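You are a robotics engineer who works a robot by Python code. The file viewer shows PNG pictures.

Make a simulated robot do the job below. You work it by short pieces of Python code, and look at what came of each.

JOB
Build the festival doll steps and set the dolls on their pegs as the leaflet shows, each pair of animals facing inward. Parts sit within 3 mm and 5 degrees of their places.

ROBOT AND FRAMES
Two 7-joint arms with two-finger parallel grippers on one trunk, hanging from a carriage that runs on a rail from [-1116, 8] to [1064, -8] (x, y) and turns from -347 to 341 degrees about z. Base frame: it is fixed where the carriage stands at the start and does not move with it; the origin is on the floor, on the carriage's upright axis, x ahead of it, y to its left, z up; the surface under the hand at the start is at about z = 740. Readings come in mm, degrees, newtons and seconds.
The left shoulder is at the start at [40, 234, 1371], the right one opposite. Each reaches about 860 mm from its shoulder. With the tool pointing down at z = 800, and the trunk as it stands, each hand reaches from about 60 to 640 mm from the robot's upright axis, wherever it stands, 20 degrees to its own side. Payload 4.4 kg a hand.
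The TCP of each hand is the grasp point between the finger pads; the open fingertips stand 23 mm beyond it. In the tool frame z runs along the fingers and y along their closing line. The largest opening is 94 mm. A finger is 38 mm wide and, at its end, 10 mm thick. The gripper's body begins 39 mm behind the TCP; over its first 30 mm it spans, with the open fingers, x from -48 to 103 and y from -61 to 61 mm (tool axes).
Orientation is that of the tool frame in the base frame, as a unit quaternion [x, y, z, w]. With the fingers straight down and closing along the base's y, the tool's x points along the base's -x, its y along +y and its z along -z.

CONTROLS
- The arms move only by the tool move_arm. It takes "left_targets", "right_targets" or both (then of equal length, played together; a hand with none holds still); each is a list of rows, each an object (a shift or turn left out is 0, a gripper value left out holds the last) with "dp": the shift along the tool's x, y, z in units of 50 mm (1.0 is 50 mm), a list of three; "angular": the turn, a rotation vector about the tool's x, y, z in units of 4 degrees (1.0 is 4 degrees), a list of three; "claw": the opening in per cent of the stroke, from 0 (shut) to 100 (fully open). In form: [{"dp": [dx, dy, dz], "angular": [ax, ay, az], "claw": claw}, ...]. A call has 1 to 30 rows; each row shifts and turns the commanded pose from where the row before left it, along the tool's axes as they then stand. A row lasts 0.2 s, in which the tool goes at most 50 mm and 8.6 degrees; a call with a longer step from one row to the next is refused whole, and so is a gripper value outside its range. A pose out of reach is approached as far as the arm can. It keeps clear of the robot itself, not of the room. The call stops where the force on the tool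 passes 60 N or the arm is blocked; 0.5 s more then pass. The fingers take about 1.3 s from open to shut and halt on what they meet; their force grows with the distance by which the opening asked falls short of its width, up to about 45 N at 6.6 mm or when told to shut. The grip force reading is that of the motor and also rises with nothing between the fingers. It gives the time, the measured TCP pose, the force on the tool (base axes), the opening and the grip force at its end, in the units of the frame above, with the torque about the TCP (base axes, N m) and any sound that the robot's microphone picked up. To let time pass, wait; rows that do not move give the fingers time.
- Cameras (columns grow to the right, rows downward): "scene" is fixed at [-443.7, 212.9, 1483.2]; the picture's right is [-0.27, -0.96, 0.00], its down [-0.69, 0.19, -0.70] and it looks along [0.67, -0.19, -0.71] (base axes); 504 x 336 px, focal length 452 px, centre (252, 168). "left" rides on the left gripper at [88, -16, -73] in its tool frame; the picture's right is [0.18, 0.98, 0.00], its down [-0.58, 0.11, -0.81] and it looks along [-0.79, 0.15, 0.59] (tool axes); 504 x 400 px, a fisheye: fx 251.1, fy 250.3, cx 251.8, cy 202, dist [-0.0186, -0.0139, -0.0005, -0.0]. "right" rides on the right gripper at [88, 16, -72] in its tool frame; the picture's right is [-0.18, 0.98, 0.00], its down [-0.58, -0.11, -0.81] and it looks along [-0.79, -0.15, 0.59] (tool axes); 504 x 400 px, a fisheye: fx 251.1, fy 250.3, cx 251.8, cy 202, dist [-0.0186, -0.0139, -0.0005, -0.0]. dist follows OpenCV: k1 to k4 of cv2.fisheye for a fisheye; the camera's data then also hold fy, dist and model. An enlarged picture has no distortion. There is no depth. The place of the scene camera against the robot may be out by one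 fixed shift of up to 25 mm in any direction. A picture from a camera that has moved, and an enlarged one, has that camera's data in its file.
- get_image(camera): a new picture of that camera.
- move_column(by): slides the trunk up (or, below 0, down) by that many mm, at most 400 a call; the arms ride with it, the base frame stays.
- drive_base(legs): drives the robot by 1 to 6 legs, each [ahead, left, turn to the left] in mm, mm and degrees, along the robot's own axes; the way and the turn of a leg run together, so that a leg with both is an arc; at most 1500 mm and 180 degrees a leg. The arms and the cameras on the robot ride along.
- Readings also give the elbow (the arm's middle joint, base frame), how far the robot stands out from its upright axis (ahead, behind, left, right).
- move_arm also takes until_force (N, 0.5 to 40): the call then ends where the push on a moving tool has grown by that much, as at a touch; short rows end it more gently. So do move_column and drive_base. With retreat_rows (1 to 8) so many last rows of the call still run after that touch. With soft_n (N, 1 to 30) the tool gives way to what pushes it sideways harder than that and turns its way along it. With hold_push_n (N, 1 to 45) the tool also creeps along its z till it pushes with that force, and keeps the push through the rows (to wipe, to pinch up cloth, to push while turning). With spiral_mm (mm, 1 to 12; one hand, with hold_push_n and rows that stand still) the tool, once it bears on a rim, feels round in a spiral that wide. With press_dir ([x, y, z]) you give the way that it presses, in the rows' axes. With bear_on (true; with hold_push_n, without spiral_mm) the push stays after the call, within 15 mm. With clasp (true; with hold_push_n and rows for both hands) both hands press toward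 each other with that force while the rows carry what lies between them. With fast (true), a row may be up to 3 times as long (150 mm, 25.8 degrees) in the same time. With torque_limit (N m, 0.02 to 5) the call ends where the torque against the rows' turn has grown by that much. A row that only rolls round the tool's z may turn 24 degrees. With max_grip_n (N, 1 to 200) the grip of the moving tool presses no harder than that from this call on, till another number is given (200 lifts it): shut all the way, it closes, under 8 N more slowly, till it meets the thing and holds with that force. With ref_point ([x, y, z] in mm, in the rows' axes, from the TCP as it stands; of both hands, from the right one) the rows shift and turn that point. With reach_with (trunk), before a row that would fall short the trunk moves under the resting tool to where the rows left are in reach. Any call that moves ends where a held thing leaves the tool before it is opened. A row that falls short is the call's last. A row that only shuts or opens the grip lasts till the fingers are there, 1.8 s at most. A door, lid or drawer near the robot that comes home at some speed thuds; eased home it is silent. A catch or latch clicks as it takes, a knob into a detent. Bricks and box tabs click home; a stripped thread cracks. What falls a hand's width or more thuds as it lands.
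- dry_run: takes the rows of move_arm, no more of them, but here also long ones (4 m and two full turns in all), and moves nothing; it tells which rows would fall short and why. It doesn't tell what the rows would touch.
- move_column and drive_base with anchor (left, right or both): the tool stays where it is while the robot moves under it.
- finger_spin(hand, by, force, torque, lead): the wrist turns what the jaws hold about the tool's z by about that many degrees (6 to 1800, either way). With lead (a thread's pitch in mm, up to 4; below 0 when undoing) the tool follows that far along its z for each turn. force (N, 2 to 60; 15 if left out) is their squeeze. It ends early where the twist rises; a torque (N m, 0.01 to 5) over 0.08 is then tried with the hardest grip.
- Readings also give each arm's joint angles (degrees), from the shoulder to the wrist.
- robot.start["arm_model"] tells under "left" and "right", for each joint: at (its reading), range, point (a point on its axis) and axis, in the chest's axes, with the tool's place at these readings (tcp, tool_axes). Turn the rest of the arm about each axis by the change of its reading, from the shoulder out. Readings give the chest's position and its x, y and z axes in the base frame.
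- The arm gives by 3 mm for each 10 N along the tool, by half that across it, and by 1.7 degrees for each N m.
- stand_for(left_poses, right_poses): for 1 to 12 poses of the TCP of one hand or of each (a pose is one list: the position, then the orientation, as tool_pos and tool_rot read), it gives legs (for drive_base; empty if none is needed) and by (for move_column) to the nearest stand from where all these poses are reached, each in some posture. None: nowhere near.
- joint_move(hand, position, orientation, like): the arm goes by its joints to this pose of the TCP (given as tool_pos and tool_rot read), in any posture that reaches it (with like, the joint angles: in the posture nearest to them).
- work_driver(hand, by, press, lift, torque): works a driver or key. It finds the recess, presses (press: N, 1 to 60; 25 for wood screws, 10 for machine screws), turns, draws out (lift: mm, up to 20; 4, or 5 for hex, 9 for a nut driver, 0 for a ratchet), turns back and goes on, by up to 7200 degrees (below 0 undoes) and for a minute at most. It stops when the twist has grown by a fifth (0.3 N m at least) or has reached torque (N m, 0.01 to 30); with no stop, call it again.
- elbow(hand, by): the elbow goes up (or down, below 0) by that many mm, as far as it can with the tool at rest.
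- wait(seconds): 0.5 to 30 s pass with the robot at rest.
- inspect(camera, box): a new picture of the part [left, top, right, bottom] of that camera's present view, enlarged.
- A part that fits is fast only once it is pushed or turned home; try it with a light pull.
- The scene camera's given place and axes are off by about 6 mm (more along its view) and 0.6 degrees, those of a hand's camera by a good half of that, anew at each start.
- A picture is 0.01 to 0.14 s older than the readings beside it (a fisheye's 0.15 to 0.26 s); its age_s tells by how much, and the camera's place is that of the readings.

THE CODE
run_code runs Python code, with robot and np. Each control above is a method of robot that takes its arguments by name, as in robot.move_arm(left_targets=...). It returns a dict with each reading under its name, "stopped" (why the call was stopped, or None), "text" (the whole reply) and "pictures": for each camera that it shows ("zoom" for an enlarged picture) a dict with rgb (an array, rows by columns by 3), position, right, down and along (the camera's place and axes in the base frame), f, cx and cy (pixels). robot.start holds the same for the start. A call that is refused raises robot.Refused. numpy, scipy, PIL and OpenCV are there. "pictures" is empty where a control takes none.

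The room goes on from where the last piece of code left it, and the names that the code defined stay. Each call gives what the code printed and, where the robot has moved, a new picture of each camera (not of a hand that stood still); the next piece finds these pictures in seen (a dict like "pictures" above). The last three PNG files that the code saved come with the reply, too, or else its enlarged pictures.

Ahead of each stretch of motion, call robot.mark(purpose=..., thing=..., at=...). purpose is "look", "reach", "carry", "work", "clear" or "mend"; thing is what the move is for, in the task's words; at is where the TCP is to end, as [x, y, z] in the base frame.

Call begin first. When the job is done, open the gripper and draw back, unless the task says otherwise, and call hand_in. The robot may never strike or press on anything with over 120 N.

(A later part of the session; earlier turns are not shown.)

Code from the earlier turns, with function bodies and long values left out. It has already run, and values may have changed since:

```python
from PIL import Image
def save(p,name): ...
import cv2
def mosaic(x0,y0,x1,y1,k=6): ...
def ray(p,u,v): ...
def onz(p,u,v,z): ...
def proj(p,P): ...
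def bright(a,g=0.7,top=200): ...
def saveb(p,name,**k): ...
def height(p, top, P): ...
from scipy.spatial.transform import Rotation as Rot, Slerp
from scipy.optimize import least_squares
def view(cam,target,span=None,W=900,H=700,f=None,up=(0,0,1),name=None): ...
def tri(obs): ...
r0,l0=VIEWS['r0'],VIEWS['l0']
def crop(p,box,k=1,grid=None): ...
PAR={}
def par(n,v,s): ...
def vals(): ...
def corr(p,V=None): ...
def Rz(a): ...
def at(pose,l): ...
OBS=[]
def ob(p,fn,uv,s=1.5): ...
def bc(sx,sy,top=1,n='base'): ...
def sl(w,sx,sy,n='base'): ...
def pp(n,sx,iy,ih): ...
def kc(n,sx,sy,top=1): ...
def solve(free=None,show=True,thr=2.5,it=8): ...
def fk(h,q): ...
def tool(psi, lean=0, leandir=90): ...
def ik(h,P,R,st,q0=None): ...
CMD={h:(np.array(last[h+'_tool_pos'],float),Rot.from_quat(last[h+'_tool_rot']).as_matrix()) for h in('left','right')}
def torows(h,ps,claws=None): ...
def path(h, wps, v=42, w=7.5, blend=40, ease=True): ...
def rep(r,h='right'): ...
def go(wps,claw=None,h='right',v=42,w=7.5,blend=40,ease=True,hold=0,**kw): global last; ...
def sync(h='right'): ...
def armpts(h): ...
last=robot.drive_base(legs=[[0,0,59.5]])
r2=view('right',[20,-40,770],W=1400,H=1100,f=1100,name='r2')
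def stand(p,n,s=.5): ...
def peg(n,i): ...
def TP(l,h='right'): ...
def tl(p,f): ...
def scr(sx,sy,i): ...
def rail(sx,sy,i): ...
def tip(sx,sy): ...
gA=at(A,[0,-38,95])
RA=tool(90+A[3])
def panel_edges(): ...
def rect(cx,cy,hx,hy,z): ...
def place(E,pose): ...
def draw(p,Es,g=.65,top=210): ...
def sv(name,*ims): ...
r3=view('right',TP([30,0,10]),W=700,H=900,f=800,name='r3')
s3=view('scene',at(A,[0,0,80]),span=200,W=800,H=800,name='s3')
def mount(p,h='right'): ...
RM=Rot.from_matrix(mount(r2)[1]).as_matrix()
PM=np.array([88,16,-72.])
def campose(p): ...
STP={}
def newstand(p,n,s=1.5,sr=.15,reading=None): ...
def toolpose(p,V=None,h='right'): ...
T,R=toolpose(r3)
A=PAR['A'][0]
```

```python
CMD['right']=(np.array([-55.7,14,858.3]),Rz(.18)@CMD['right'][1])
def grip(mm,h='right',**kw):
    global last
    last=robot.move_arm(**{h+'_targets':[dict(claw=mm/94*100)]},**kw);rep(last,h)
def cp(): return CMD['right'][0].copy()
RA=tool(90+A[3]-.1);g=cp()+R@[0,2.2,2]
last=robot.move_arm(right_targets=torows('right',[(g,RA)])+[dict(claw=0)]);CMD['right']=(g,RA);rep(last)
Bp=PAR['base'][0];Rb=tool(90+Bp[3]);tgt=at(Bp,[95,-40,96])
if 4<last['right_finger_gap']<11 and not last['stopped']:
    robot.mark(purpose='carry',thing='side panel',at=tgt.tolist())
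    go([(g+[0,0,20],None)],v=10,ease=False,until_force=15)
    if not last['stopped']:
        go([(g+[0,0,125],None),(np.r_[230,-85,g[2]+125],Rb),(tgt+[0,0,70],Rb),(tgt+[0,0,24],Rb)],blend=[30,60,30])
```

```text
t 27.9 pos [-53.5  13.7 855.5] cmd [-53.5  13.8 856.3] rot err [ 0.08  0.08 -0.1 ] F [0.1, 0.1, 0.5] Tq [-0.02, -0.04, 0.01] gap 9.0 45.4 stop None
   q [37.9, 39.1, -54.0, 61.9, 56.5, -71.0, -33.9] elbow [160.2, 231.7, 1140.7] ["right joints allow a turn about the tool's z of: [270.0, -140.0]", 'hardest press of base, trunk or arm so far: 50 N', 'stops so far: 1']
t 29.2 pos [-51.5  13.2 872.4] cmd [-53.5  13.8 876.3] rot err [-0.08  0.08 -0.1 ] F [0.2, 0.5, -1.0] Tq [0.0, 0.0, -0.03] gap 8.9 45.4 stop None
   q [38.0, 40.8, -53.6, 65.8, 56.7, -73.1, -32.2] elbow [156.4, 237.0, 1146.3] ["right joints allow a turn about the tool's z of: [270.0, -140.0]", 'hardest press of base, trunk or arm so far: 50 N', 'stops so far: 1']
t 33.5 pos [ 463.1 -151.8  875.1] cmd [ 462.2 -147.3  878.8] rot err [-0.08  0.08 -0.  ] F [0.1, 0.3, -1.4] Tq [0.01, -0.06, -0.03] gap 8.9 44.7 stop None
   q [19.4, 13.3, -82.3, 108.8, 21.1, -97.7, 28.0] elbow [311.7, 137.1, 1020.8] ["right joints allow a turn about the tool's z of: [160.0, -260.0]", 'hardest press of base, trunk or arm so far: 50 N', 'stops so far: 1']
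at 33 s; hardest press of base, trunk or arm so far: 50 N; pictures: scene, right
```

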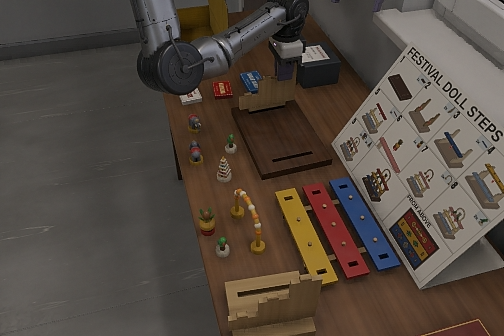

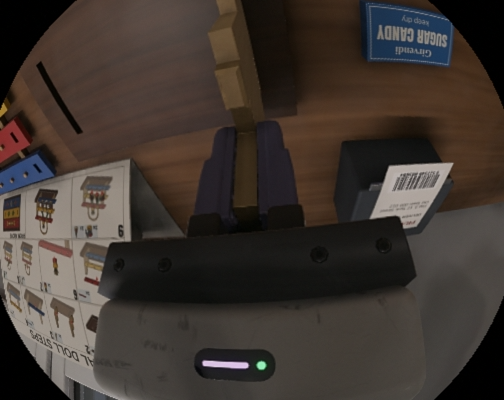

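```python
def base_edges():
    a,b,c,d,e=PAR['bd'][0];return np.concatenate([rect(0,0,a,b,0),rect(c,0,d,e,0),rect(-c,0,d,e,0)])
Bp=PAR['base'][0];c=at(Bp,[95,0,70])
s4=view('scene',c,span=210,W=900,H=800,name='s4');l4=view('left',c,span=210,W=800,H=800,name='l4');l4['stand']='n_l2'
E=[place(base_edges(),Bp)]
sv('a.png',draw(s4,E),draw(l4,E))
```

```text
at 33 s; hardest press of base, trunk or arm so far: 50 N; pictures: a.png
```

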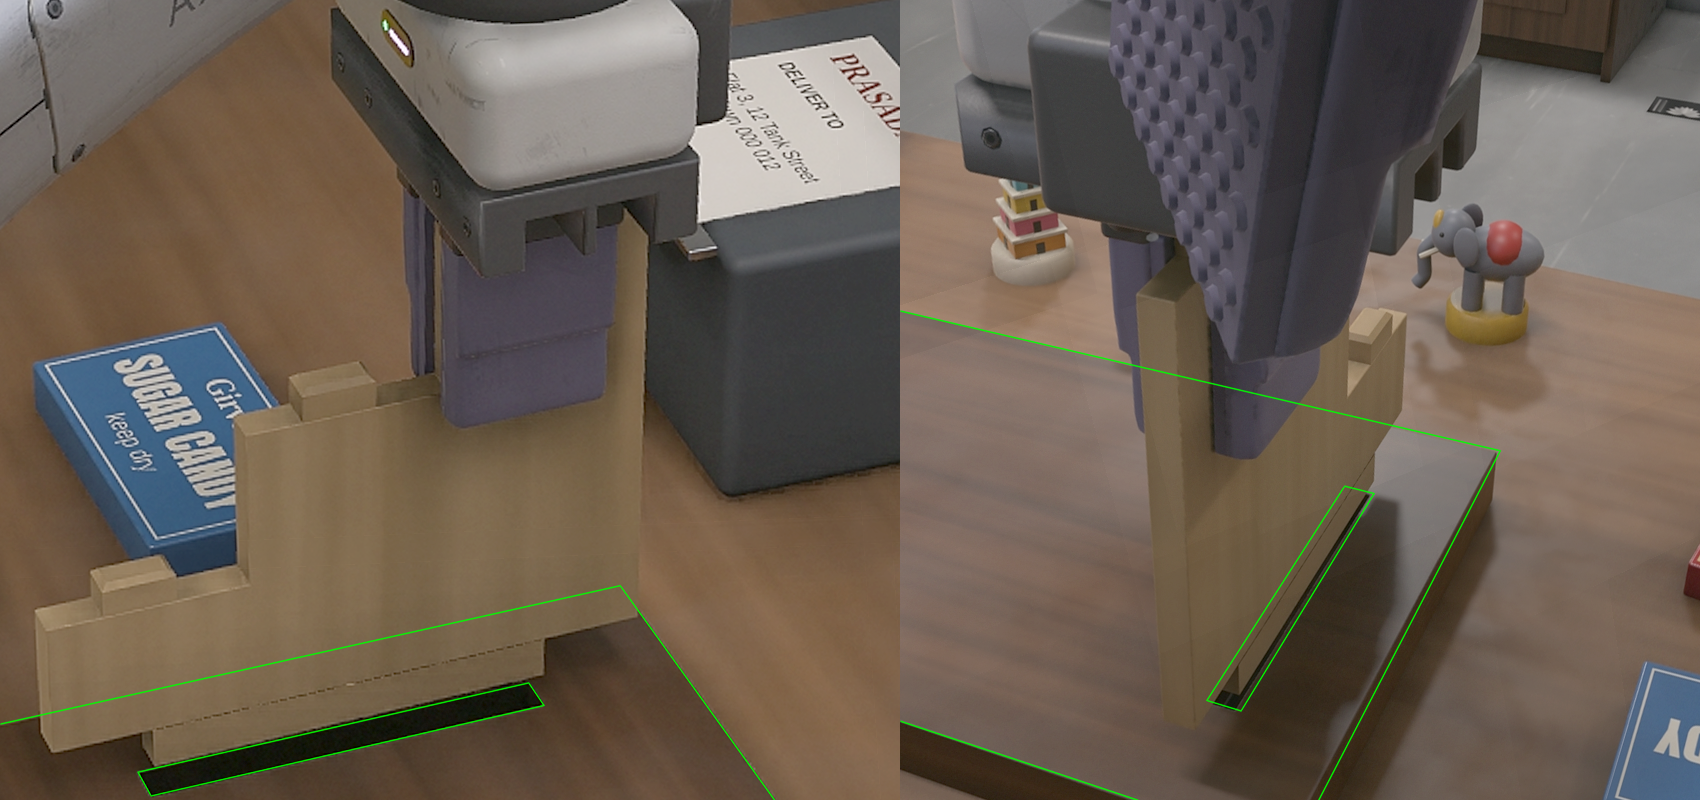

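```python
def PL(sx,iy,ih): d=PAR['pd'][0];return np.array([sx*d[2],[d[0],d[1],-d[1],-d[0]][iy],0 if ih==0 else d[2+ih]])
def fit6(obs,P0,R0,tilt=None):
    cs={id(p):corr(p) for p,_,_ in obs}
    def f(x):
        R=Rot.from_rotvec(x[3:],degrees=True).as_matrix()@R0
        r=np.concatenate([proj(cs[id(p)],P0+x[:3]+R@np.array(l,float))[0]-uv for p,l,uv in obs])
        return r if tilt is None else np.r_[r,x[3:5]/tilt]
    so=least_squares(f,np.zeros(6),loss='soft_l1',f_scale=2);x=so.x
    print('offset from target',np.array2string(x,precision=2),'res',np.round(so.fun,1))
    return P0+x[:3],Rot.from_rotvec(x[3:],degrees=True).as_matrix()@R0
PT=at(Bp,[PAR['bd'][0][2],0,0])
o=[(s4,PL(*i),uv) for i,uv in [((-1,0,0),(52,752)),((-1,0,1),(47,631)),((1,0,1),(35,608)),((-1,1,1),(248,584)),((-1,1,2),(246,439)),((1,1,2),(233,418)),((-1,3,0),(638,615))]]+[(l4,PL(*i),uv) for i,uv in [((-1,3,3),(236,293)),((1,3,3),(274,302)),((-1,3,0),(265,721)),((1,3,0),(295,730)),((1,0,1),(508,316)),((1,0,0),(501,409)),((1,1,1),(448,397))]]
Pn,Rn=fit6(o,PT,Rz(Bp[3]))
print('tab',height(corr(s4),(155,764),Pn+Rn@[-4.4,50,0])-Pn)
V=vals();o=[(s4,f(V),uv) for f,uv in [(scr(1,1,1),(341,63)),(scr(1,1,2),(368,100)),(scr(1,-1,2),(436,188)),(scr(1,-1,1),(466,227)),(rail(-1,-1,2),(700,157))]]+[(l4,scr(-1,-1,1)(V),(90,138))]
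fit6(o,*CMD['right'],tilt=.2);r4=view('right',TP([30,0,10]),W=50,H=50,f=300);print(campose(r4)[0]-cp())
```

```text
offset from target [ 1.5  -1.14 18.22 -0.15 -0.24 -0.52] res [ 0.3 -2.  -0.1  0.2  1.   2.7  3.   3.5  2.4 -0.2  3.3  1.2  1.3  4.7  0.6 -0.1  0.9 -0.7  0.3 -4.1  2.1 -3.1  1.7 -2.   4.3 -0.5  1.9  0.6]
tab [ -5.4  49.6 -10.9]
offset from target [ 1.46 -2.63 -5.1  -0.04 -0.01  0.34] res [ 0.2  1.   0.1 -0.8  0.4  0.4 -0.4 -0.5  6.8  2.1  5.1 -1.9 -0.2 -0. ]
[ 0.9 -2.7 -4.5]
at 33 s; hardest press of base, trunk or arm so far: 50 N; pictures: 229_zoom.png
```

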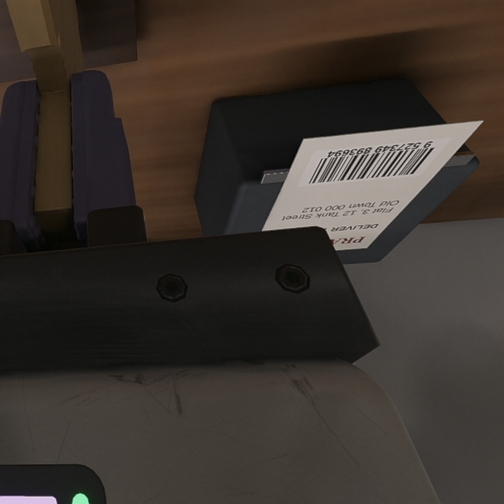

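```python
CMD['right']=(cp()+[1.2,-2.6,-4],CMD['right'][1])
p0=cp();p1=p0+[-1.3,1.2,-3];R1=Rz(.2)@CMD['right'][1]
robot.mark(purpose='carry',thing='side panel',at=(p1+[0,0,-15.5]).tolist())
go([(p1,R1),(p1+[0,0,-19],None)],v=3,blend=0,ease=False,until_force=7)
s4=view('scene',c,span=210,W=900,H=800,name='s5');l4=view('left',c,span=210,W=800,H=800,name='l5');l4['stand']='n_l2'
E=[place(base_edges(),Bp),place(panel_edges(),np.r_[PT,Bp[3]])]
sv('a.png',draw(s4,E),draw(l4,E))
```

```text
t 35.5 pos [ 461.7 -148.5  855.9] cmd [ 462.1 -148.7  852.8] rot err [-0.    0.16 -0.37] F [0.3, -0.1, 5.4] Tq [0.16, -0.01, -0.02] gap 8.9 44.7 stop None
   q [18.8, 13.5, -82.7, 106.1, 20.3, -94.9, 27.3] elbow [318.2, 143.0, 1022.0] ["right joints allow a turn about the tool's z of: [160.0, -250.0]", 'hardest press of base, trunk or arm so far: 50 N', 'stops so far: 1']
at 36 s; hardest press of base, trunk or arm so far: 50 N; pictures: scene, right, a.png
```

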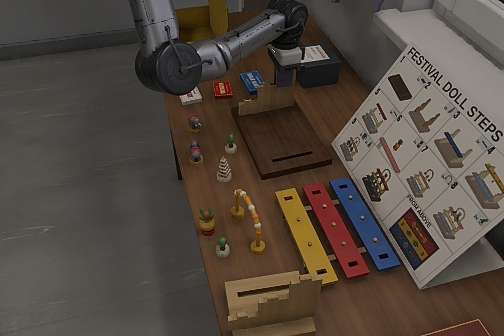

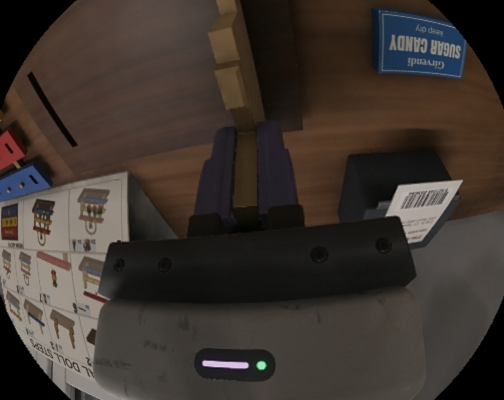

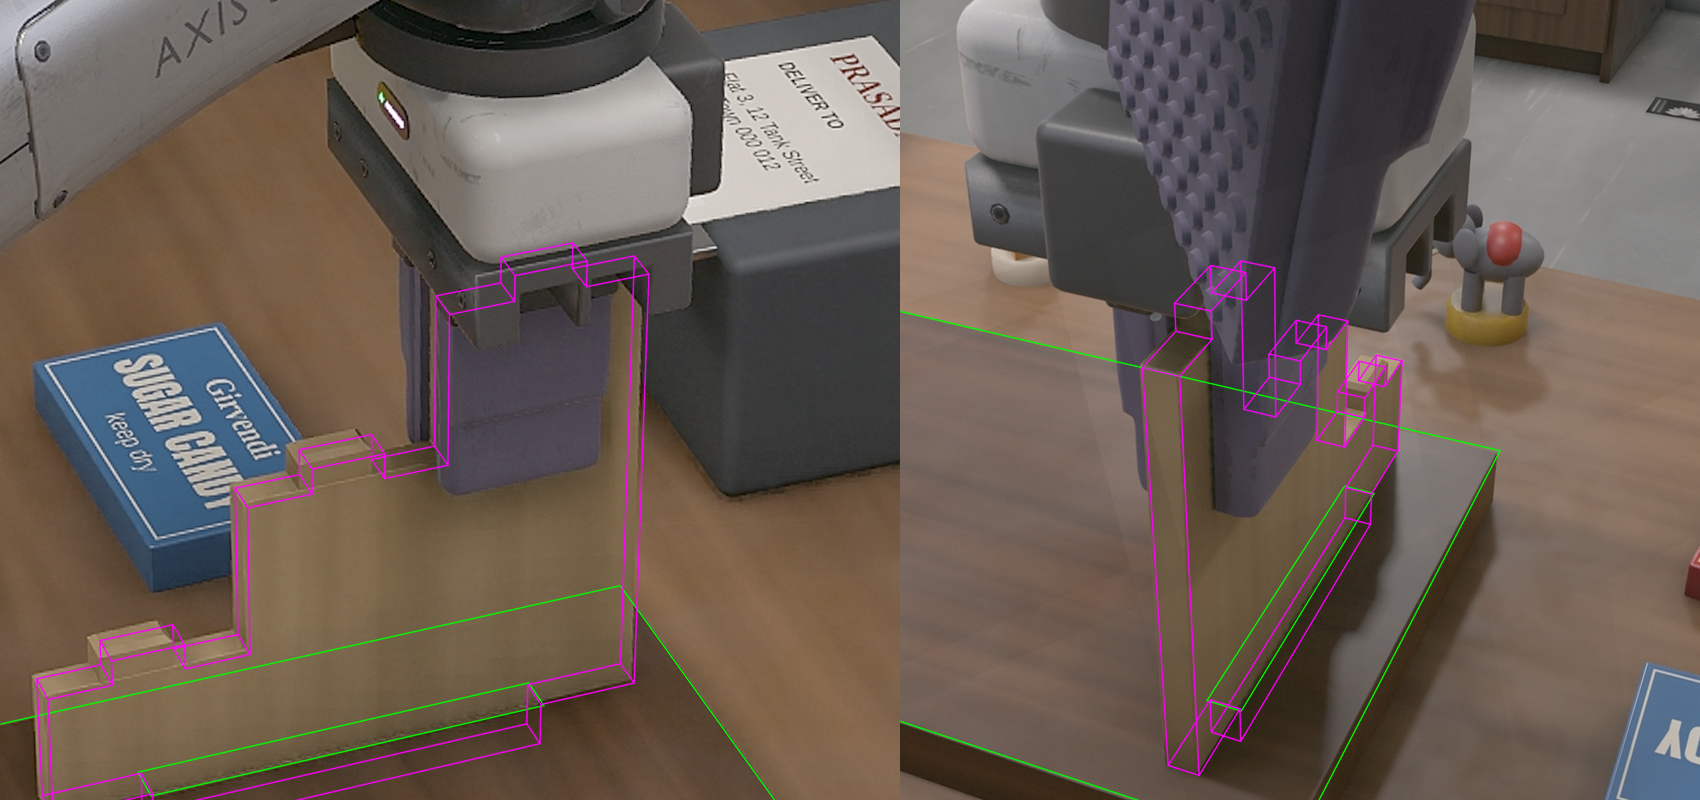

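```python
robot.mark(purpose='work',thing='side panel',at=[461.7,-148.5,855.5])
go([(cp()+[0,0,-4],None)],v=2,ease=False,hold=2)
```

```text
t 36.4 pos [ 461.7 -148.6  855.8] cmd [ 462.1 -148.7  848.8] rot err [-0.08  0.08 -0.37] F [-0.5, 1.6, 19.2] Tq [0.2, 0.03, -0.02] gap 8.9 45.7 stop None
   q [18.8, 13.4, -82.7, 106.0, 20.3, -94.9, 27.3] elbow [318.2, 143.0, 1022.0] ["right joints allow a turn about the tool's z of: [160.0, -250.0]", 'hardest press of base, trunk or arm so far: 50 N', 'stops so far: 1']
at 36 s; hardest press of base, trunk or arm so far: 50 N; pictures: scene
```

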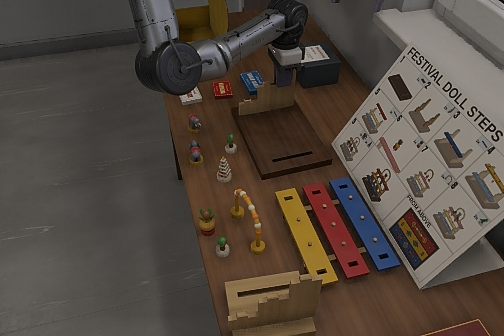

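```python
def step_grip(p,R,mm,**kw):
    global last
    R=CMD['right'][1] if R is None else R
    last=robot.move_arm(right_targets=torows('right',[(p,R)])+[dict(claw=mm/94*100)],**kw);CMD['right']=(p,R);rep(last)
robot.mark(purpose='clear',thing='side panel',at=[462,-149,940])
step_grip(cp()+[0,0,6],None,34)
Bq=PAR['B'][0];gB=at(Bq,[0,-40,96]);RB=tool(90+Bq[3])
robot.mark(purpose='reach',thing='second side panel',at=gB.tolist())
go([(cp()+[0,0,95],None),(gB+[0,0,95],RB),(gB,RB)],blend=30)
def panel_edges():
    w,s,t,h1,h2,h3=PAR['pd'][0];E=[]
    o=[(w,0),(w,h1),(61,h1),(61,h1+7),(43,h1+7),(43,h1),(s,h1),(s,h2),(11,h2),(11,h2+7),(-7,h2+7),(-7,h2),(-s,h2),(-s,h3),(-39,h3),(-39,h3+7),(-57,h3+7),(-57,h3),(-w,h3),(-w,0),(-50,0),(-50,-12),(50,-12),(50,0)]
    for a,b in zip(o,o[1:]+o[:1]):
        for x in(-t,t):E.append(([x,*a],[x,*b]))
        E.append(([-t,*a],[t,*a]))
    return np.array(E,float)
r6=view('right',TP([30,0,10]),W=700,H=900,f=750,name='r6');newstand(r6,'r6',1);s6=view('scene',c,span=230,W=900,H=900,name='s6')
sv('a.png',draw(r6,[place(panel_edges(),Bq)]),draw(s6,[place(base_edges(),Bp),place(panel_edges(),np.r_[PT,Bp[3]])]));print(toolpose(r6)[0]-cp())
```

```text
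t 37.5 pos [ 463.1 -147.7  855. ] cmd [ 462.1 -148.7  854.8] rot err [-0.08  0.08 -0.37] F [-0.9, -0.7, -0.2] Tq [-0.02, -0.02, 0.04] gap 33.4 0.0 stop None
   q [18.7, 13.6, -82.7, 106.1, 20.2, -94.8, 27.2] elbow [313.6, 144.6, 1019.9] ["right joints allow a turn about the tool's z of: [160.0, -250.0]", 'hardest press of base, trunk or arm so far: 50 N', 'stops so far: 1']
t 42.1 pos [-113.4   23.3  859.6] cmd [-113.    19.7  856.1] rot err [ 0.09  0.24 -0.17] F [-0.3, -0.4, -0.6] Tq [0.03, -0.01, 0.04] gap 33.4 0.2 stop None
   q [45.1, 33.1, -52.3, 41.5, 58.3, -69.0, -47.9] elbow [143.8, 177.6, 1153.4] ["right joints allow a turn about the tool's z of: [230.0, -120.0]", 'hardest press of base, trunk or arm so far: 50 N', 'stops so far: 1']
[0.3 3.9 3.7]
at 42 s; hardest press of base, trunk or arm so far: 50 N; pictures: scene, right, a.png
```

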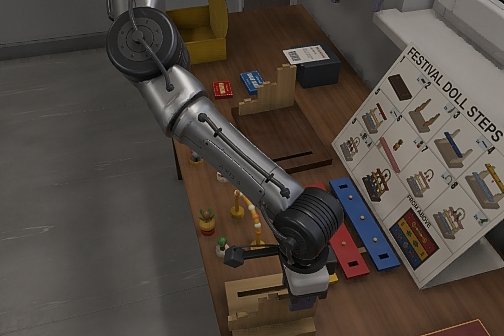

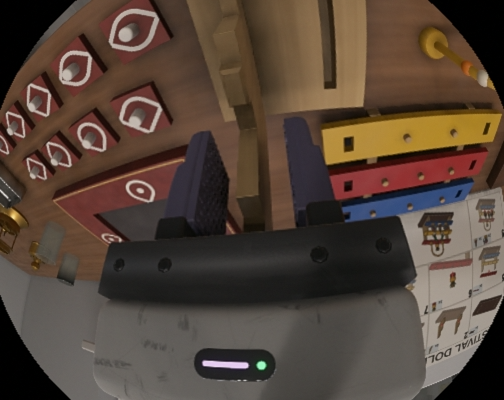

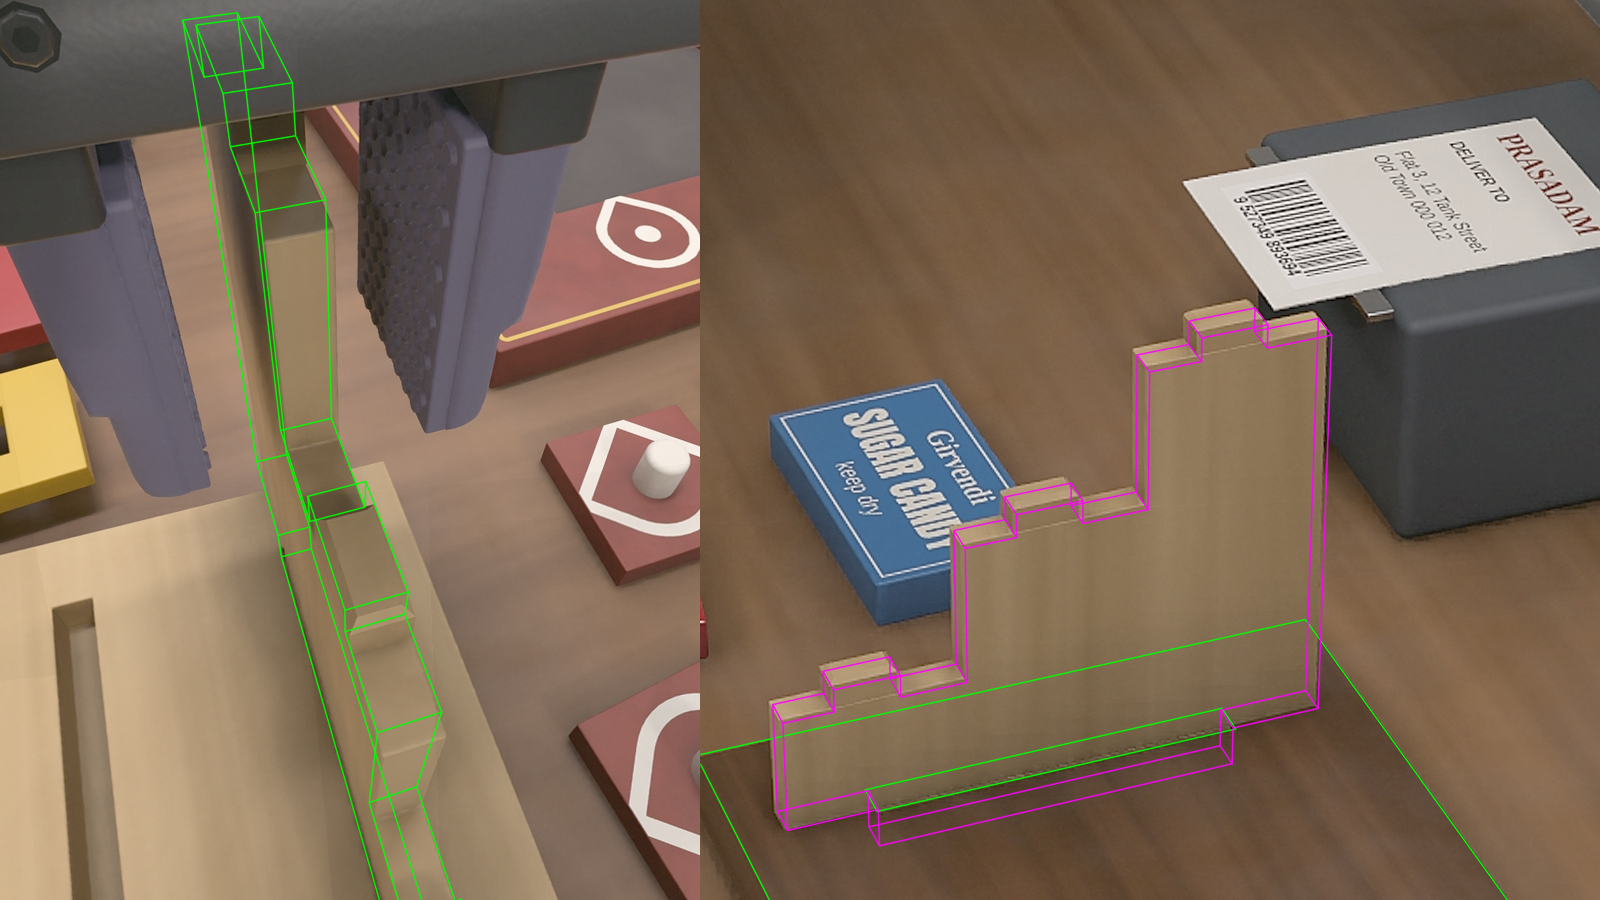

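```python
for i,uv in [((1,2,3),(264,238)),((-1,2,3),(333,227)),((1,1,2),(381,753)),((-1,1,2),(445,734)),((-1,2,2),(338,438)),((1,2,2),(288,451))]: ob(r6,pp('B',*i),uv,2)
solve(show=['B','right','n_r6'])
T,R=toolpose(r6);Bq=PAR['B'][0];e=R.T@(at(Bq,[0,-40,96])-T);print(T,e)
g=cp()+R@[0,e[1],0];offB=Rz(Bq[3]).T@(T+R@[0,e[1],0]-Bq[:3]);print('TCP in panel',offB)
if abs(e[1])>.8: step_grip(g,None,0)
else: g=cp();grip(0)
Bp=PAR['base'][0];Rb=tool(90+Bp[3]+.2);tgt=at(Bp,[-95,offB[1],offB[2]])
if 4<last['right_finger_gap']<11 and not last['stopped']:
    robot.mark(purpose='carry',thing='second side panel',at=tgt.tolist())
    go([(g+[0,0,125],None),(np.r_[215,-135,g[2]+120],Rb),(tgt+[0,0,65],Rb),(tgt+[0,0,20],Rb)],blend=[30,50,20])
PT2=at(Bp,[-PAR['bd'][0][2],0,0]);c2=PT2+[0,0,65]
s7=view('scene',c2,span=210,W=900,H=800,name='s7');l7=view('left',c2,span=210,W=800,H=800,name='l7');l7['stand']='n_l2'
E=[place(base_edges(),Bp)]
sv('a.png',draw(s7,E),draw(l7,E))
```

```text
right [-0.14  2.68  1.21  0.48 -0.38  0.18] +- [0.19 0.42 0.4  0.13 0.11 0.06]
B [-109.36   60.39  759.21   -5.53] +- [0.68 0.66 0.86 0.12]
n_r6 [-0.74 -1.45  1.45 -0.05  0.13  0.11] +- [0.67 0.65 0.61 0.15 0.14 0.13]
rms 0.81 [(77, [902.0, 213.0], [3.6, 1.3]), (78, [904.0, 192.0], [2.6, 0.4]), (85, [1100.0, 432.0], [-2.7, 0.3]), (92, [1096.0, 308.0], [-2.9, 1.4]), (115, [716.0, 683.0], [-3.0, -0.4]), (160, [365.0, 855.0], [-0.3, -5.5]), (165, [634.0, 432.0], [1.2, -5.3])]
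[-112.8   22.3  861.4] [-1.8 -0.2  6.2]
TCP in panel [  0.  -38.2 102.2]
t 43.1 pos [-113.5   23.3  859.8] cmd [-113.    19.7  856.1] rot err [ 0.09  0.24 -0.17] F [-0.8, 0.8, 0.0] Tq [-0.01, 0.0, 0.02] gap 8.6 45.7 stop None
   q [45.1, 33.1, -52.3, 41.6, 58.3, -69.0, -47.8] elbow [143.8, 177.6, 1153.4] ["right joints allow a turn about the tool's z of: [230.0, -120.0]", 'hardest press of base, trunk or arm so far: 50 N', 'stops so far: 1']
t 47.0 pos [ 272.3 -148.7  880.9] cmd [ 272.3 -150.8  880.2] rot err [ 0.   -0.16 -0.14] F [0.2, -0.5, -0.4] Tq [-0.02, -0.02, -0.03] gap 8.5 44.2 stop None
   q [29.3, 25.3, -69.9, 102.8, 36.1, -90.0, 10.2] elbow [224.9, 175.9, 1068.3] ["right joints allow a turn about the tool's z of: [200.0, -220.0]", 'hardest press of base, trunk or arm so far: 50 N', 'stops so far: 1']
at 47 s; hardest press of base, trunk or arm so far: 50 N; pictures: scene, right, a.png
```

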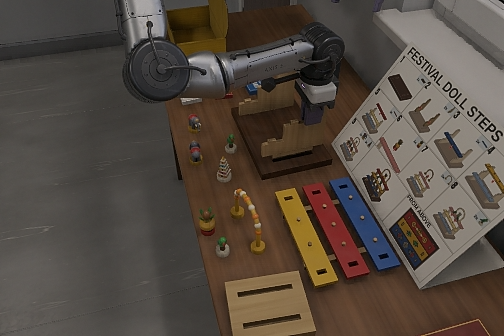

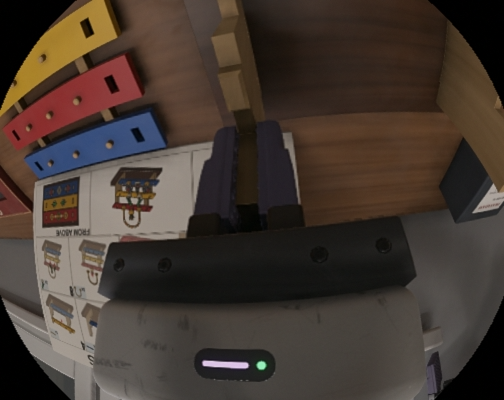

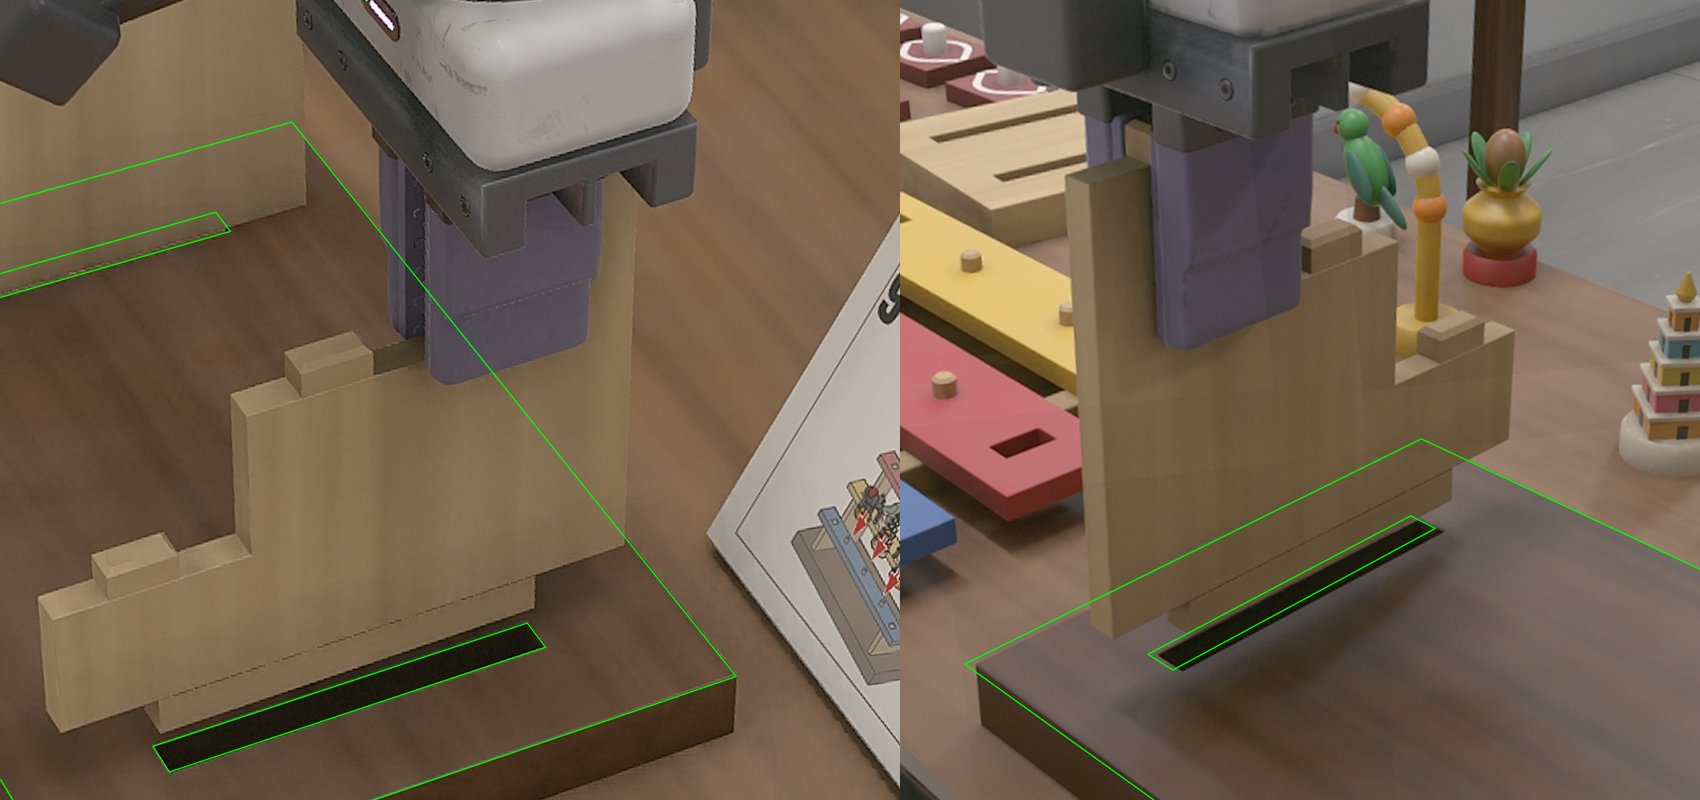

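```python
def reg(p,n,obs):
    k='m_'+n;p['stand']=k;V=vals();sg=np.array([1.2]*3+[.2]*3)
    def f(x):
        V[k]=x;q=corr(p,V);return np.r_[np.concatenate([(proj(q,fn(V) if callable(fn) else fn)[0]-uv)/1.5 for fn,uv in obs]),x/sg]
    so=least_squares(f,np.zeros(6));FIX[k]=so.x;print('reg',np.array2string(so.x,precision=2),np.round(so.fun[:-6]*1.5,1))
FIX={}
def vals(): 
    V={k:v[0] for k,v in PAR.items()};V.update(FIX);return V
reg(l7,'l7',[(bc(-1,-1),(75,666)),(bc(-1,-1,0),(82,724)),(sl(-1,-1,-1),(258,657)),(sl(-1,1,-1),(282,671)),(sl(-1,1,1),(544,531)),(sl(-1,-1,1),(520,519))])
o=[(s7,PL(*i),uv) for i,uv in [((-1,0,0),(61,733)),((-1,0,1),(53,620)),((1,0,1),(38,597)),((-1,1,1),(251,556)),((-1,1,2),(248,419)),((1,1,2),(231,396)),((-1,3,0),(624,545))]]+[(l7,PL(*i),uv) for i,uv in [((-1,3,3),(165,175)),((1,3,3),(189,185)),((-1,3,0),(192,626)),((1,3,0),(214,639)),((1,0,1),(615,330)),((1,0,0),(609,440)),((1,1,1),(495,386)),((1,1,2),(497,242))]]
Pn,Rn=fit6(o,PT2,Rz(Bp[3]))
```

```text
reg [-0.19 -1.05  0.5  -0.07  0.1   0.11] [ 0.  -0.5 -1.2  0.7 -0.2 -0.9  0.2  1.   0.8  0.1  0.1 -0.5]
offset from target [ 2.3   1.49 22.23 -0.21 -0.32  0.13] res [-0.  -2.8  0.5  0.8  1.2  1.2  0.9  1.2 -0.2 -0.7  1.2  0.8 -0.1 -0.7 -0.3  0.7 -0.2  0.6  0.6 -2.1  0.2 -1.1  0.6  1.6  0.8 -2.1  0.6  0.1  1.9  0. ]
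at 47 s; hardest press of base, trunk or arm so far: 50 N; pictures: none, as the robot has not moved
```

```python
p0=cp();p1=p0+[-2.0,-1.3,-5]
robot.mark(purpose='carry',thing='second side panel',at=(p1+[0,0,-16]).tolist())
go([(p1,None),(p1+[0,0,-20],None)],v=3.2,blend=0,ease=False,until_force=10)
s8=view('scene',c2,span=210,W=900,H=800,name='s8');l8=view('left',c2,span=210,W=800,H=800,name='l8');l8['stand']='n_l2'
E=[place(base_edges(),Bp),place(panel_edges(),np.r_[PT2,Bp[3]])]
sv('a.png',draw(s8,E),draw(l8,E))
```

```text
t 49.4 pos [ 270.5 -151.2  858.1] cmd [ 270.3 -152.1  855.2] rot err [ 0.08 -0.24 -0.14] F [0.9, 0.1, 0.3] Tq [0.02, -0.06, 0.01] gap 8.5 44.9 stop stopped in row 8 (right hand): the force on the tool changed by as much as was asked; the commanded pose now lies on the row's line, as far along as the tool got
   q [28.6, 24.4, -70.3, 98.8, 35.3, -86.9, 8.8] elbow [231.4, 170.5, 1065.9] ["right joints allow a turn about the tool's z of: [200.0, -220.0]", 'hardest press of base, trunk or arm so far: 50 N', 'stops so far: 1', "stopped in row 8 (right hand): the force on the tool changed by as much as was asked; the commanded pose now lies on the row's line, as far along as the tool got"]
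at 49 s; hardest press of base, trunk or arm so far: 50 N; pictures: scene, right, a.png
```

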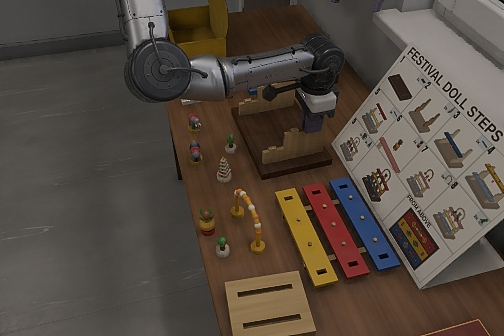

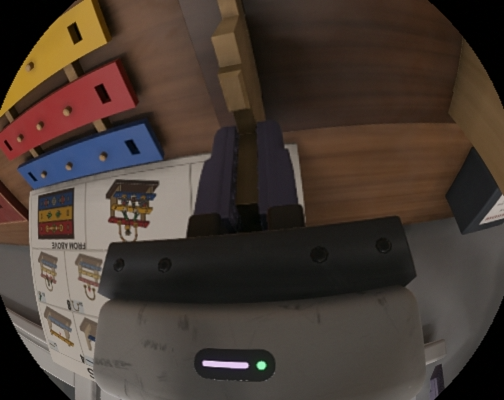

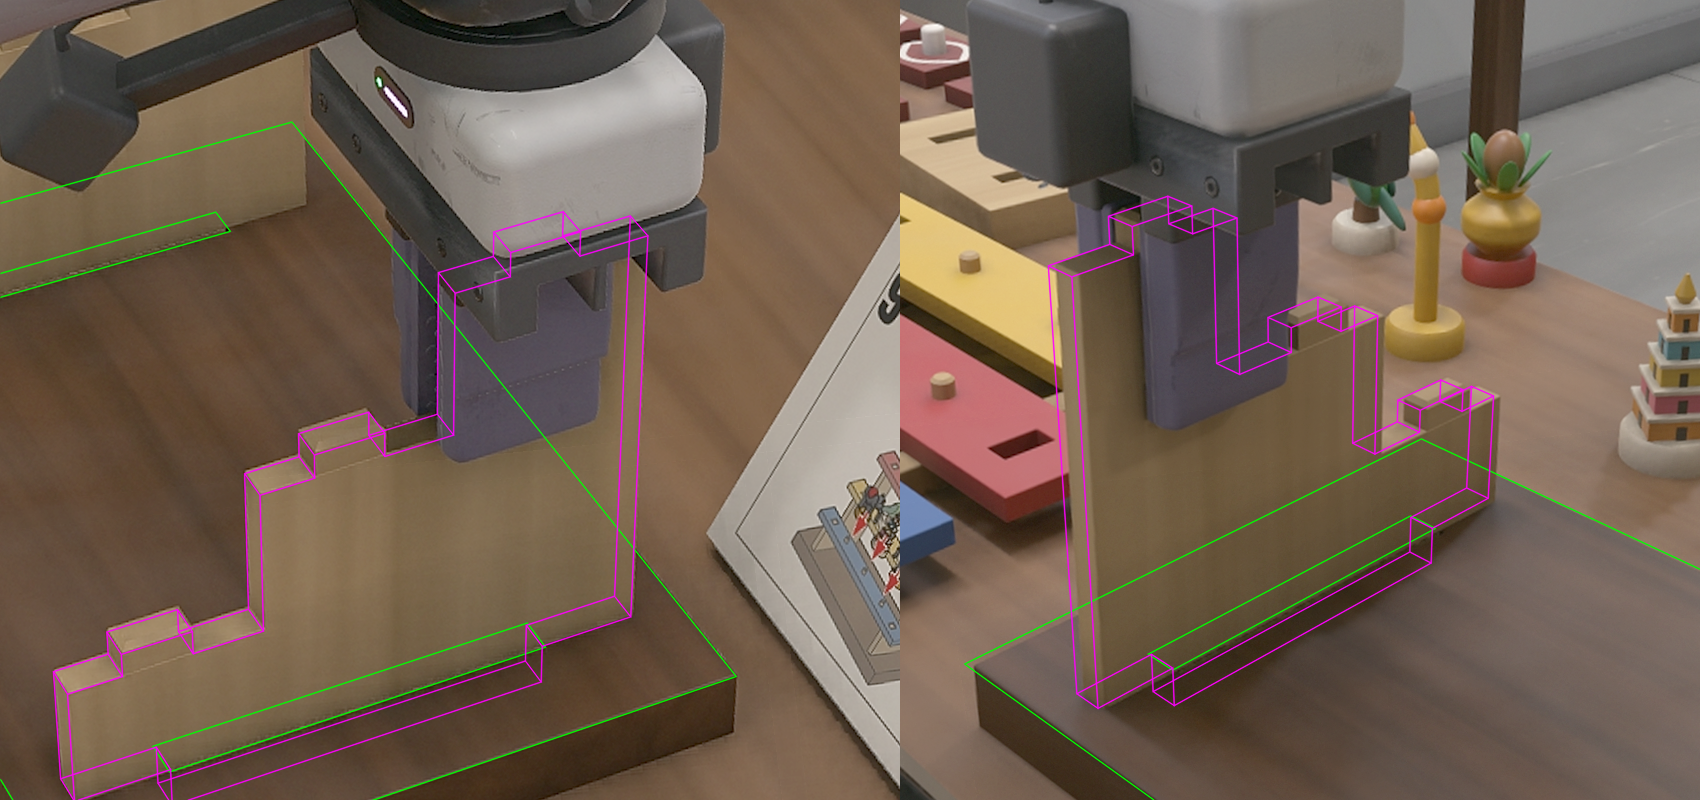

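```python
def setz(): CMD['right']=(np.r_[cp()[:2],last['right_tool_pos'][2]],CMD['right'][1])
setz()
K=PAR['Bl'][0];gK=K[:3]+[0,0,12];RK=tool(K[3]);print(K)
wp=[(cp()+[0,0,85],None),(gK+[0,0,130],RK),(gK+[0,-1.5,22],RK)]
dr=robot.dry_run(right_targets=torows('right',path('right',wp,blend=30)));print(dr['text'])
if 'every row' in dr['text']:
    robot.mark(purpose='clear',thing='second side panel',at=wp[0][0].tolist())
    grip(54)
    robot.mark(purpose='reach',thing='blue plank',at=gK.tolist())
    go(wp,blend=30)
def circ(cx,cy,r,z,n=20):
    a=np.linspace(0,2*np.pi,n+1);P=np.c_[cx+r*np.cos(a),cy+r*np.sin(a),np.full(n+1,z)];return np.stack([P[:-1],P[1:]],1)
def plank_edges(n):
    a,b,t=PAR['kd'][0];pg=PAR['pg'][0];xs=dict(B=[-pg[0],0,pg[0]],R=[-pg[1],0,pg[1]],Y=[-pg[2],pg[2]])[n[0]]
    return np.concatenate([rect(0,0,a,b,0),rect(95,0,5,9.5,0),rect(-95,0,5,9.5,0)]+[circ(x,0,3.2,pg[3]) for x in xs])
r9=view('right',TP([15,0,25]),W=900,H=900,f=750,name='r9');newstand(r9,'r9',1);s9=view('scene',at(Bp,[0,0,60]),span=330,W=1000,H=900,name='s9')
sv('a.png',draw(r9,[place(plank_edges(n),PAR[n][0]) for n in('Bl','R','Y')]),draw(s9,[place(panel_edges(),np.r_[P,Bp[3]]) for P in(PT,PT2)]));print(toolpose(r9)[0]-cp())
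```

```text
[  53.5 -187.6  759.2   -0.4]
every row is in reach
t 51.2 pos [ 271. -151.  860.] cmd [ 270.3 -152.1  858.1] rot err [ 0.16  0.16 -0.3 ] F [-0.4, 0.6, 0.0] Tq [-0.01, 0.0, 0.0] gap 54.2 0.0 stop None
   q [28.6, 24.5, -70.3, 99.0, 35.0, -87.1, 8.9] elbow [229.9, 172.2, 1063.3] ["right joints allow a turn about the tool's z of: [200.0, -220.0]", 'hardest press of base, trunk or arm so far: 50 N', 'stops so far: 1']
t 55.5 pos [  52.6 -186.8  796.8] cmd [  53.5 -189.1  793.2] rot err [-0.   -0.23  0.08] F [-0.3, 0.0, -0.5] Tq [0.01, 0.01, -0.01] gap 54.2 0.1 stop None
   q [36.5, 8.2, -41.3, 44.5, 30.3, -72.2, 56.8] elbow [232.3, 56.8, 1084.8] ["right joints allow a turn about the tool's z of: [140.0, -240.0]", 'hardest press of base, trunk or arm so far: 50 N', 'stops so far: 1']
[-0.8  2.6  3.8]
at 55 s; hardest press of base, trunk or arm so far: 50 N; pictures: scene, right, a.png
```

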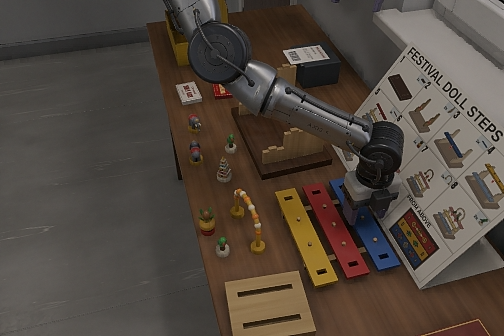

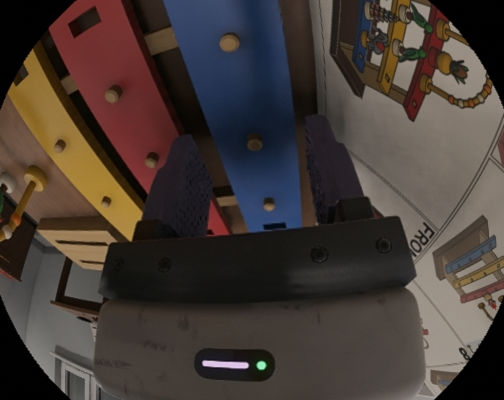

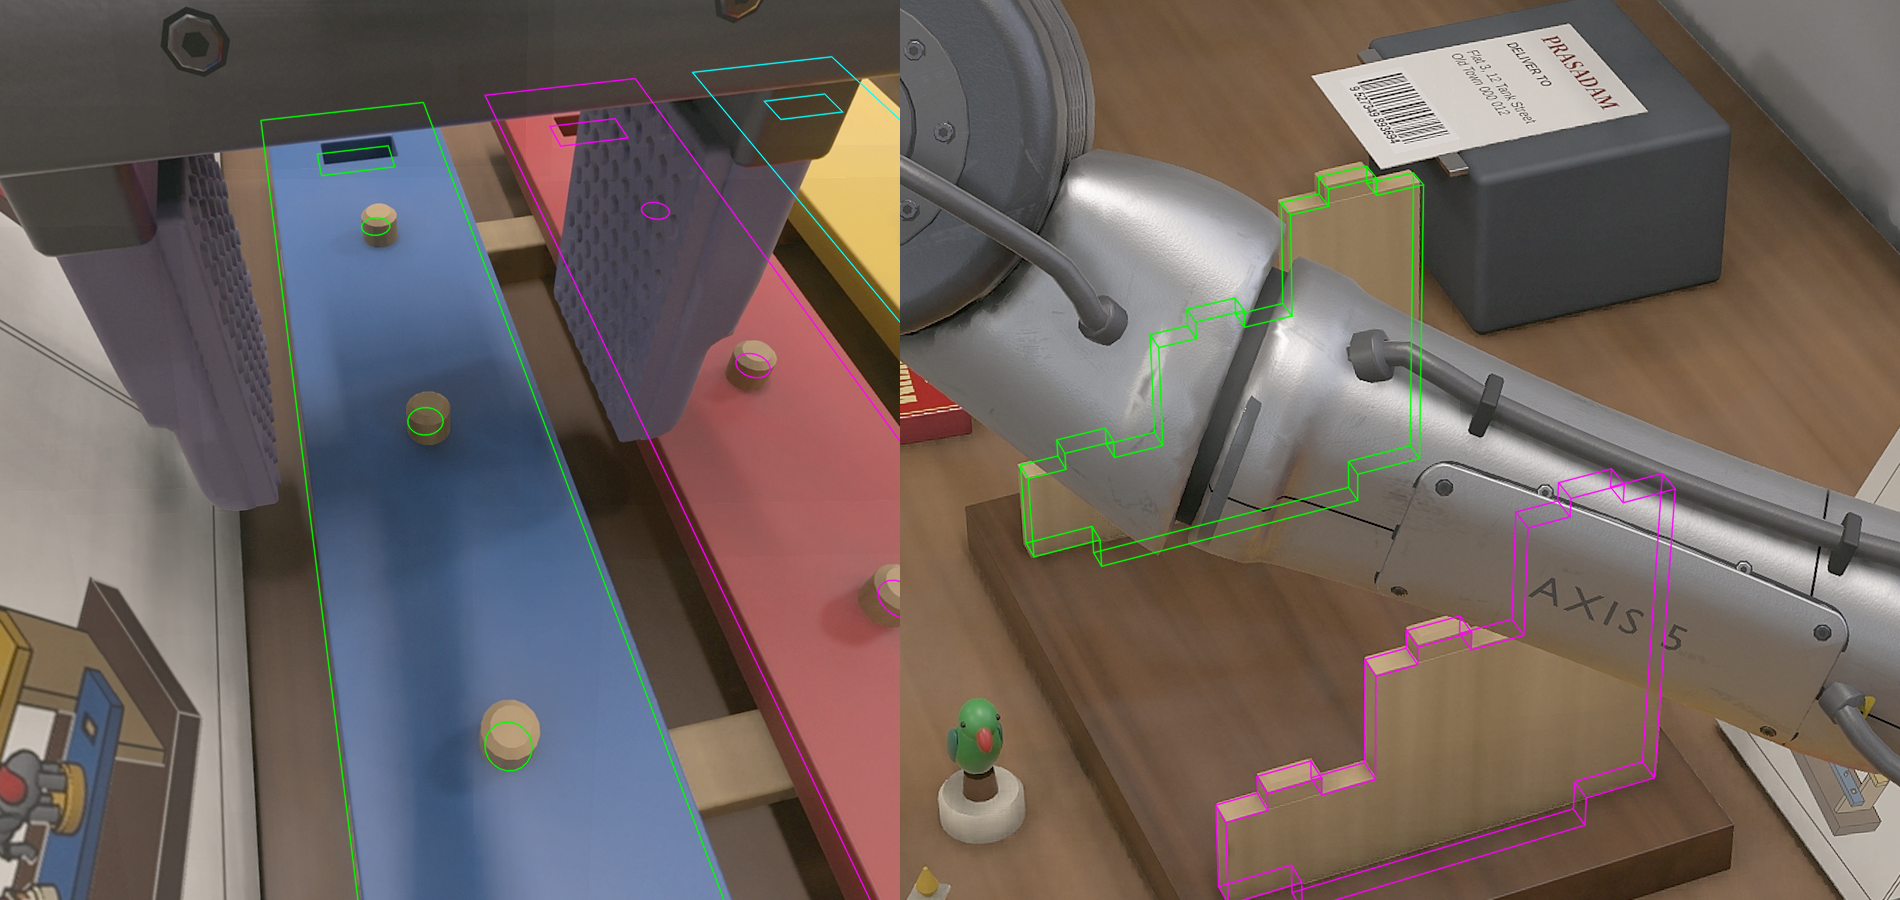

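```python
def ks(n,x,y): return lambda V: at(V[n],[x,y,0])
for fn,uv in [(peg('Bl',-1),(379,211)),(peg('Bl',0),(429,404)),(peg('Bl',1),(510,728)),(peg('R',0),(755,351)),(ks('Bl',-100,-9.6),(320,143)),(ks('Bl',-100,9.6),(391,136)),(ks('Bl',-90,-9.6),(322,165)),(ks('Bl',-90,9.6),(398,157)),(ks('R',-100,-9.6),(553,118))]: ob(r9,fn,uv,1.5)
solve(show=['Bl','R','Y','right','n_r9','pg','base','tz','scene'])
T,R=toolpose(r9);K=PAR['Bl'][0];e=K[:3]+[0,0,12]-T;print(T,e)
Bp=PAR['base'][0]
if abs(e[0])<5 and abs(e[1])<3:
    g=cp()+e;RK=Rz(K[3]-np.degrees(np.arctan2(R[1,0],R[0,0])))@CMD['right'][1]
    go([(g+[0,0,16],RK),(g,RK)],v=9,blend=0,ease=False,until_force=6)
    if not last['stopped']:
        grip(0)
        if 41<last['right_finger_gap']<48:
            tgt=at(Bp,[0,52,35+20]);Rb=tool(Bp[3])
            robot.mark(purpose='carry',thing='blue plank',at=tgt.tolist())
            go([(g+[0,0,60],None),([110,-85,915],Rb),([300,-45,915],Rb),(tgt+[0,8,85],Rb),(tgt+[0,3,19],Rb)],blend=[20,25,30,20])
```

```text
scene [ -6.61 -11.14   7.19  -0.79  -0.69  -0.41] +- [1.23 1.23 1.44 0.06 0.06 0.09]
right [-0.14  2.64  1.17  0.48 -0.38  0.17] +- [0.18 0.42 0.39 0.12 0.11 0.06]
tz [739.26] +- [0.82]
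base [ 365.82 -110.01  758.46    1.51] +- [0.64 0.63 0.78 0.1 ]
Y [ 53.77 -59.21 759.55  -0.36] +- [0.51 0.51 0.76 0.1 ]
R [  53.27 -123.24  759.56   -0.42] +- [0.51 0.51 0.75 0.11]
Bl [  52.97 -187.3   759.63   -0.49] +- [0.54 0.54 0.75 0.11]
pg [58.14 49.94 31.91  6.58] +- [0.25 0.31 0.45 0.28]
n_r9 [ 1.24 -0.75 -1.33  0.09 -0.06  0.12] +- [0.59 0.56 0.63 0.14 0.14 0.11]
rms 0.8 [(77, [902.0, 213.0], [3.6, 1.3]), (78, [904.0, 192.0], [2.5, 0.5]), (85, [1100.0, 432.0], [-2.7, 0.3]), (92, [1096.0, 308.0], [-2.9, 1.4]), (115, [716.0, 683.0], [-3.0, -0.4]), (160, [365.0, 855.0], [-0.4, -5.6]), (163, [638.0, 384.0], [3.3, -3.8]), (165, [634.0, 432.0], [1.5, -5.4])]
[  54.  -187.1  795.8] [ -1.   -0.2 -24.1]
t 56.8 pos [  52.4 -186.5  769.9] cmd [  52.5 -189.3  769. ] rot err [ 0.11 -0.12 -0.14] F [0.7, -0.6, 1.0] Tq [0.0, -0.06, -0.01] gap 54.2 0.0 stop None
   q [38.3, 5.1, -41.0, 34.5, 30.2, -66.1, 54.3] elbow [236.3, 32.9, 1088.2] ["right joints allow a turn about the tool's z of: [130.0, -230.0]", 'hardest press of base, trunk or arm so far: 50 N', 'stops so far: 1']
t 58.1 pos [  52.7 -186.8  770.2] cmd [  52.5 -189.3  769. ] rot err [ 0.11 -0.12 -0.14] F [-0.4, 0.1, -0.3] Tq [0.0, 0.03, -0.02] gap 44.9 45.3 stop None
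   q [38.2, 5.1, -41.0, 34.7, 30.1, -66.2, 54.5] elbow [236.3, 32.9, 1088.2] ["right joints allow a turn about the tool's z of: [130.0, -230.0]", 'hardest press of base, trunk or arm so far: 50 N', 'stops so far: 1']
t 61.6 pos [365.4 -54.  836. ] cmd [364.5 -55.  832.5] rot err [-0.12  0.23 -0.25] F [-0.1, 0.2, 0.3] Tq [-0.01, 0.03, -0.01] gap 44.9 45.2 stop None
   q [-2.2, 24.5, -52.7, 113.0, 12.5, -91.7, 89.3] elbow [371.5, 270.8, 1017.2] ["right joints allow a turn about the tool's z of: [120.0, -330.0]", 'hardest press of base, trunk or arm so far: 50 N', 'stops so far: 1']
at 62 s; hardest press of base, trunk or arm so far: 50 N; pictures: scene, right
```

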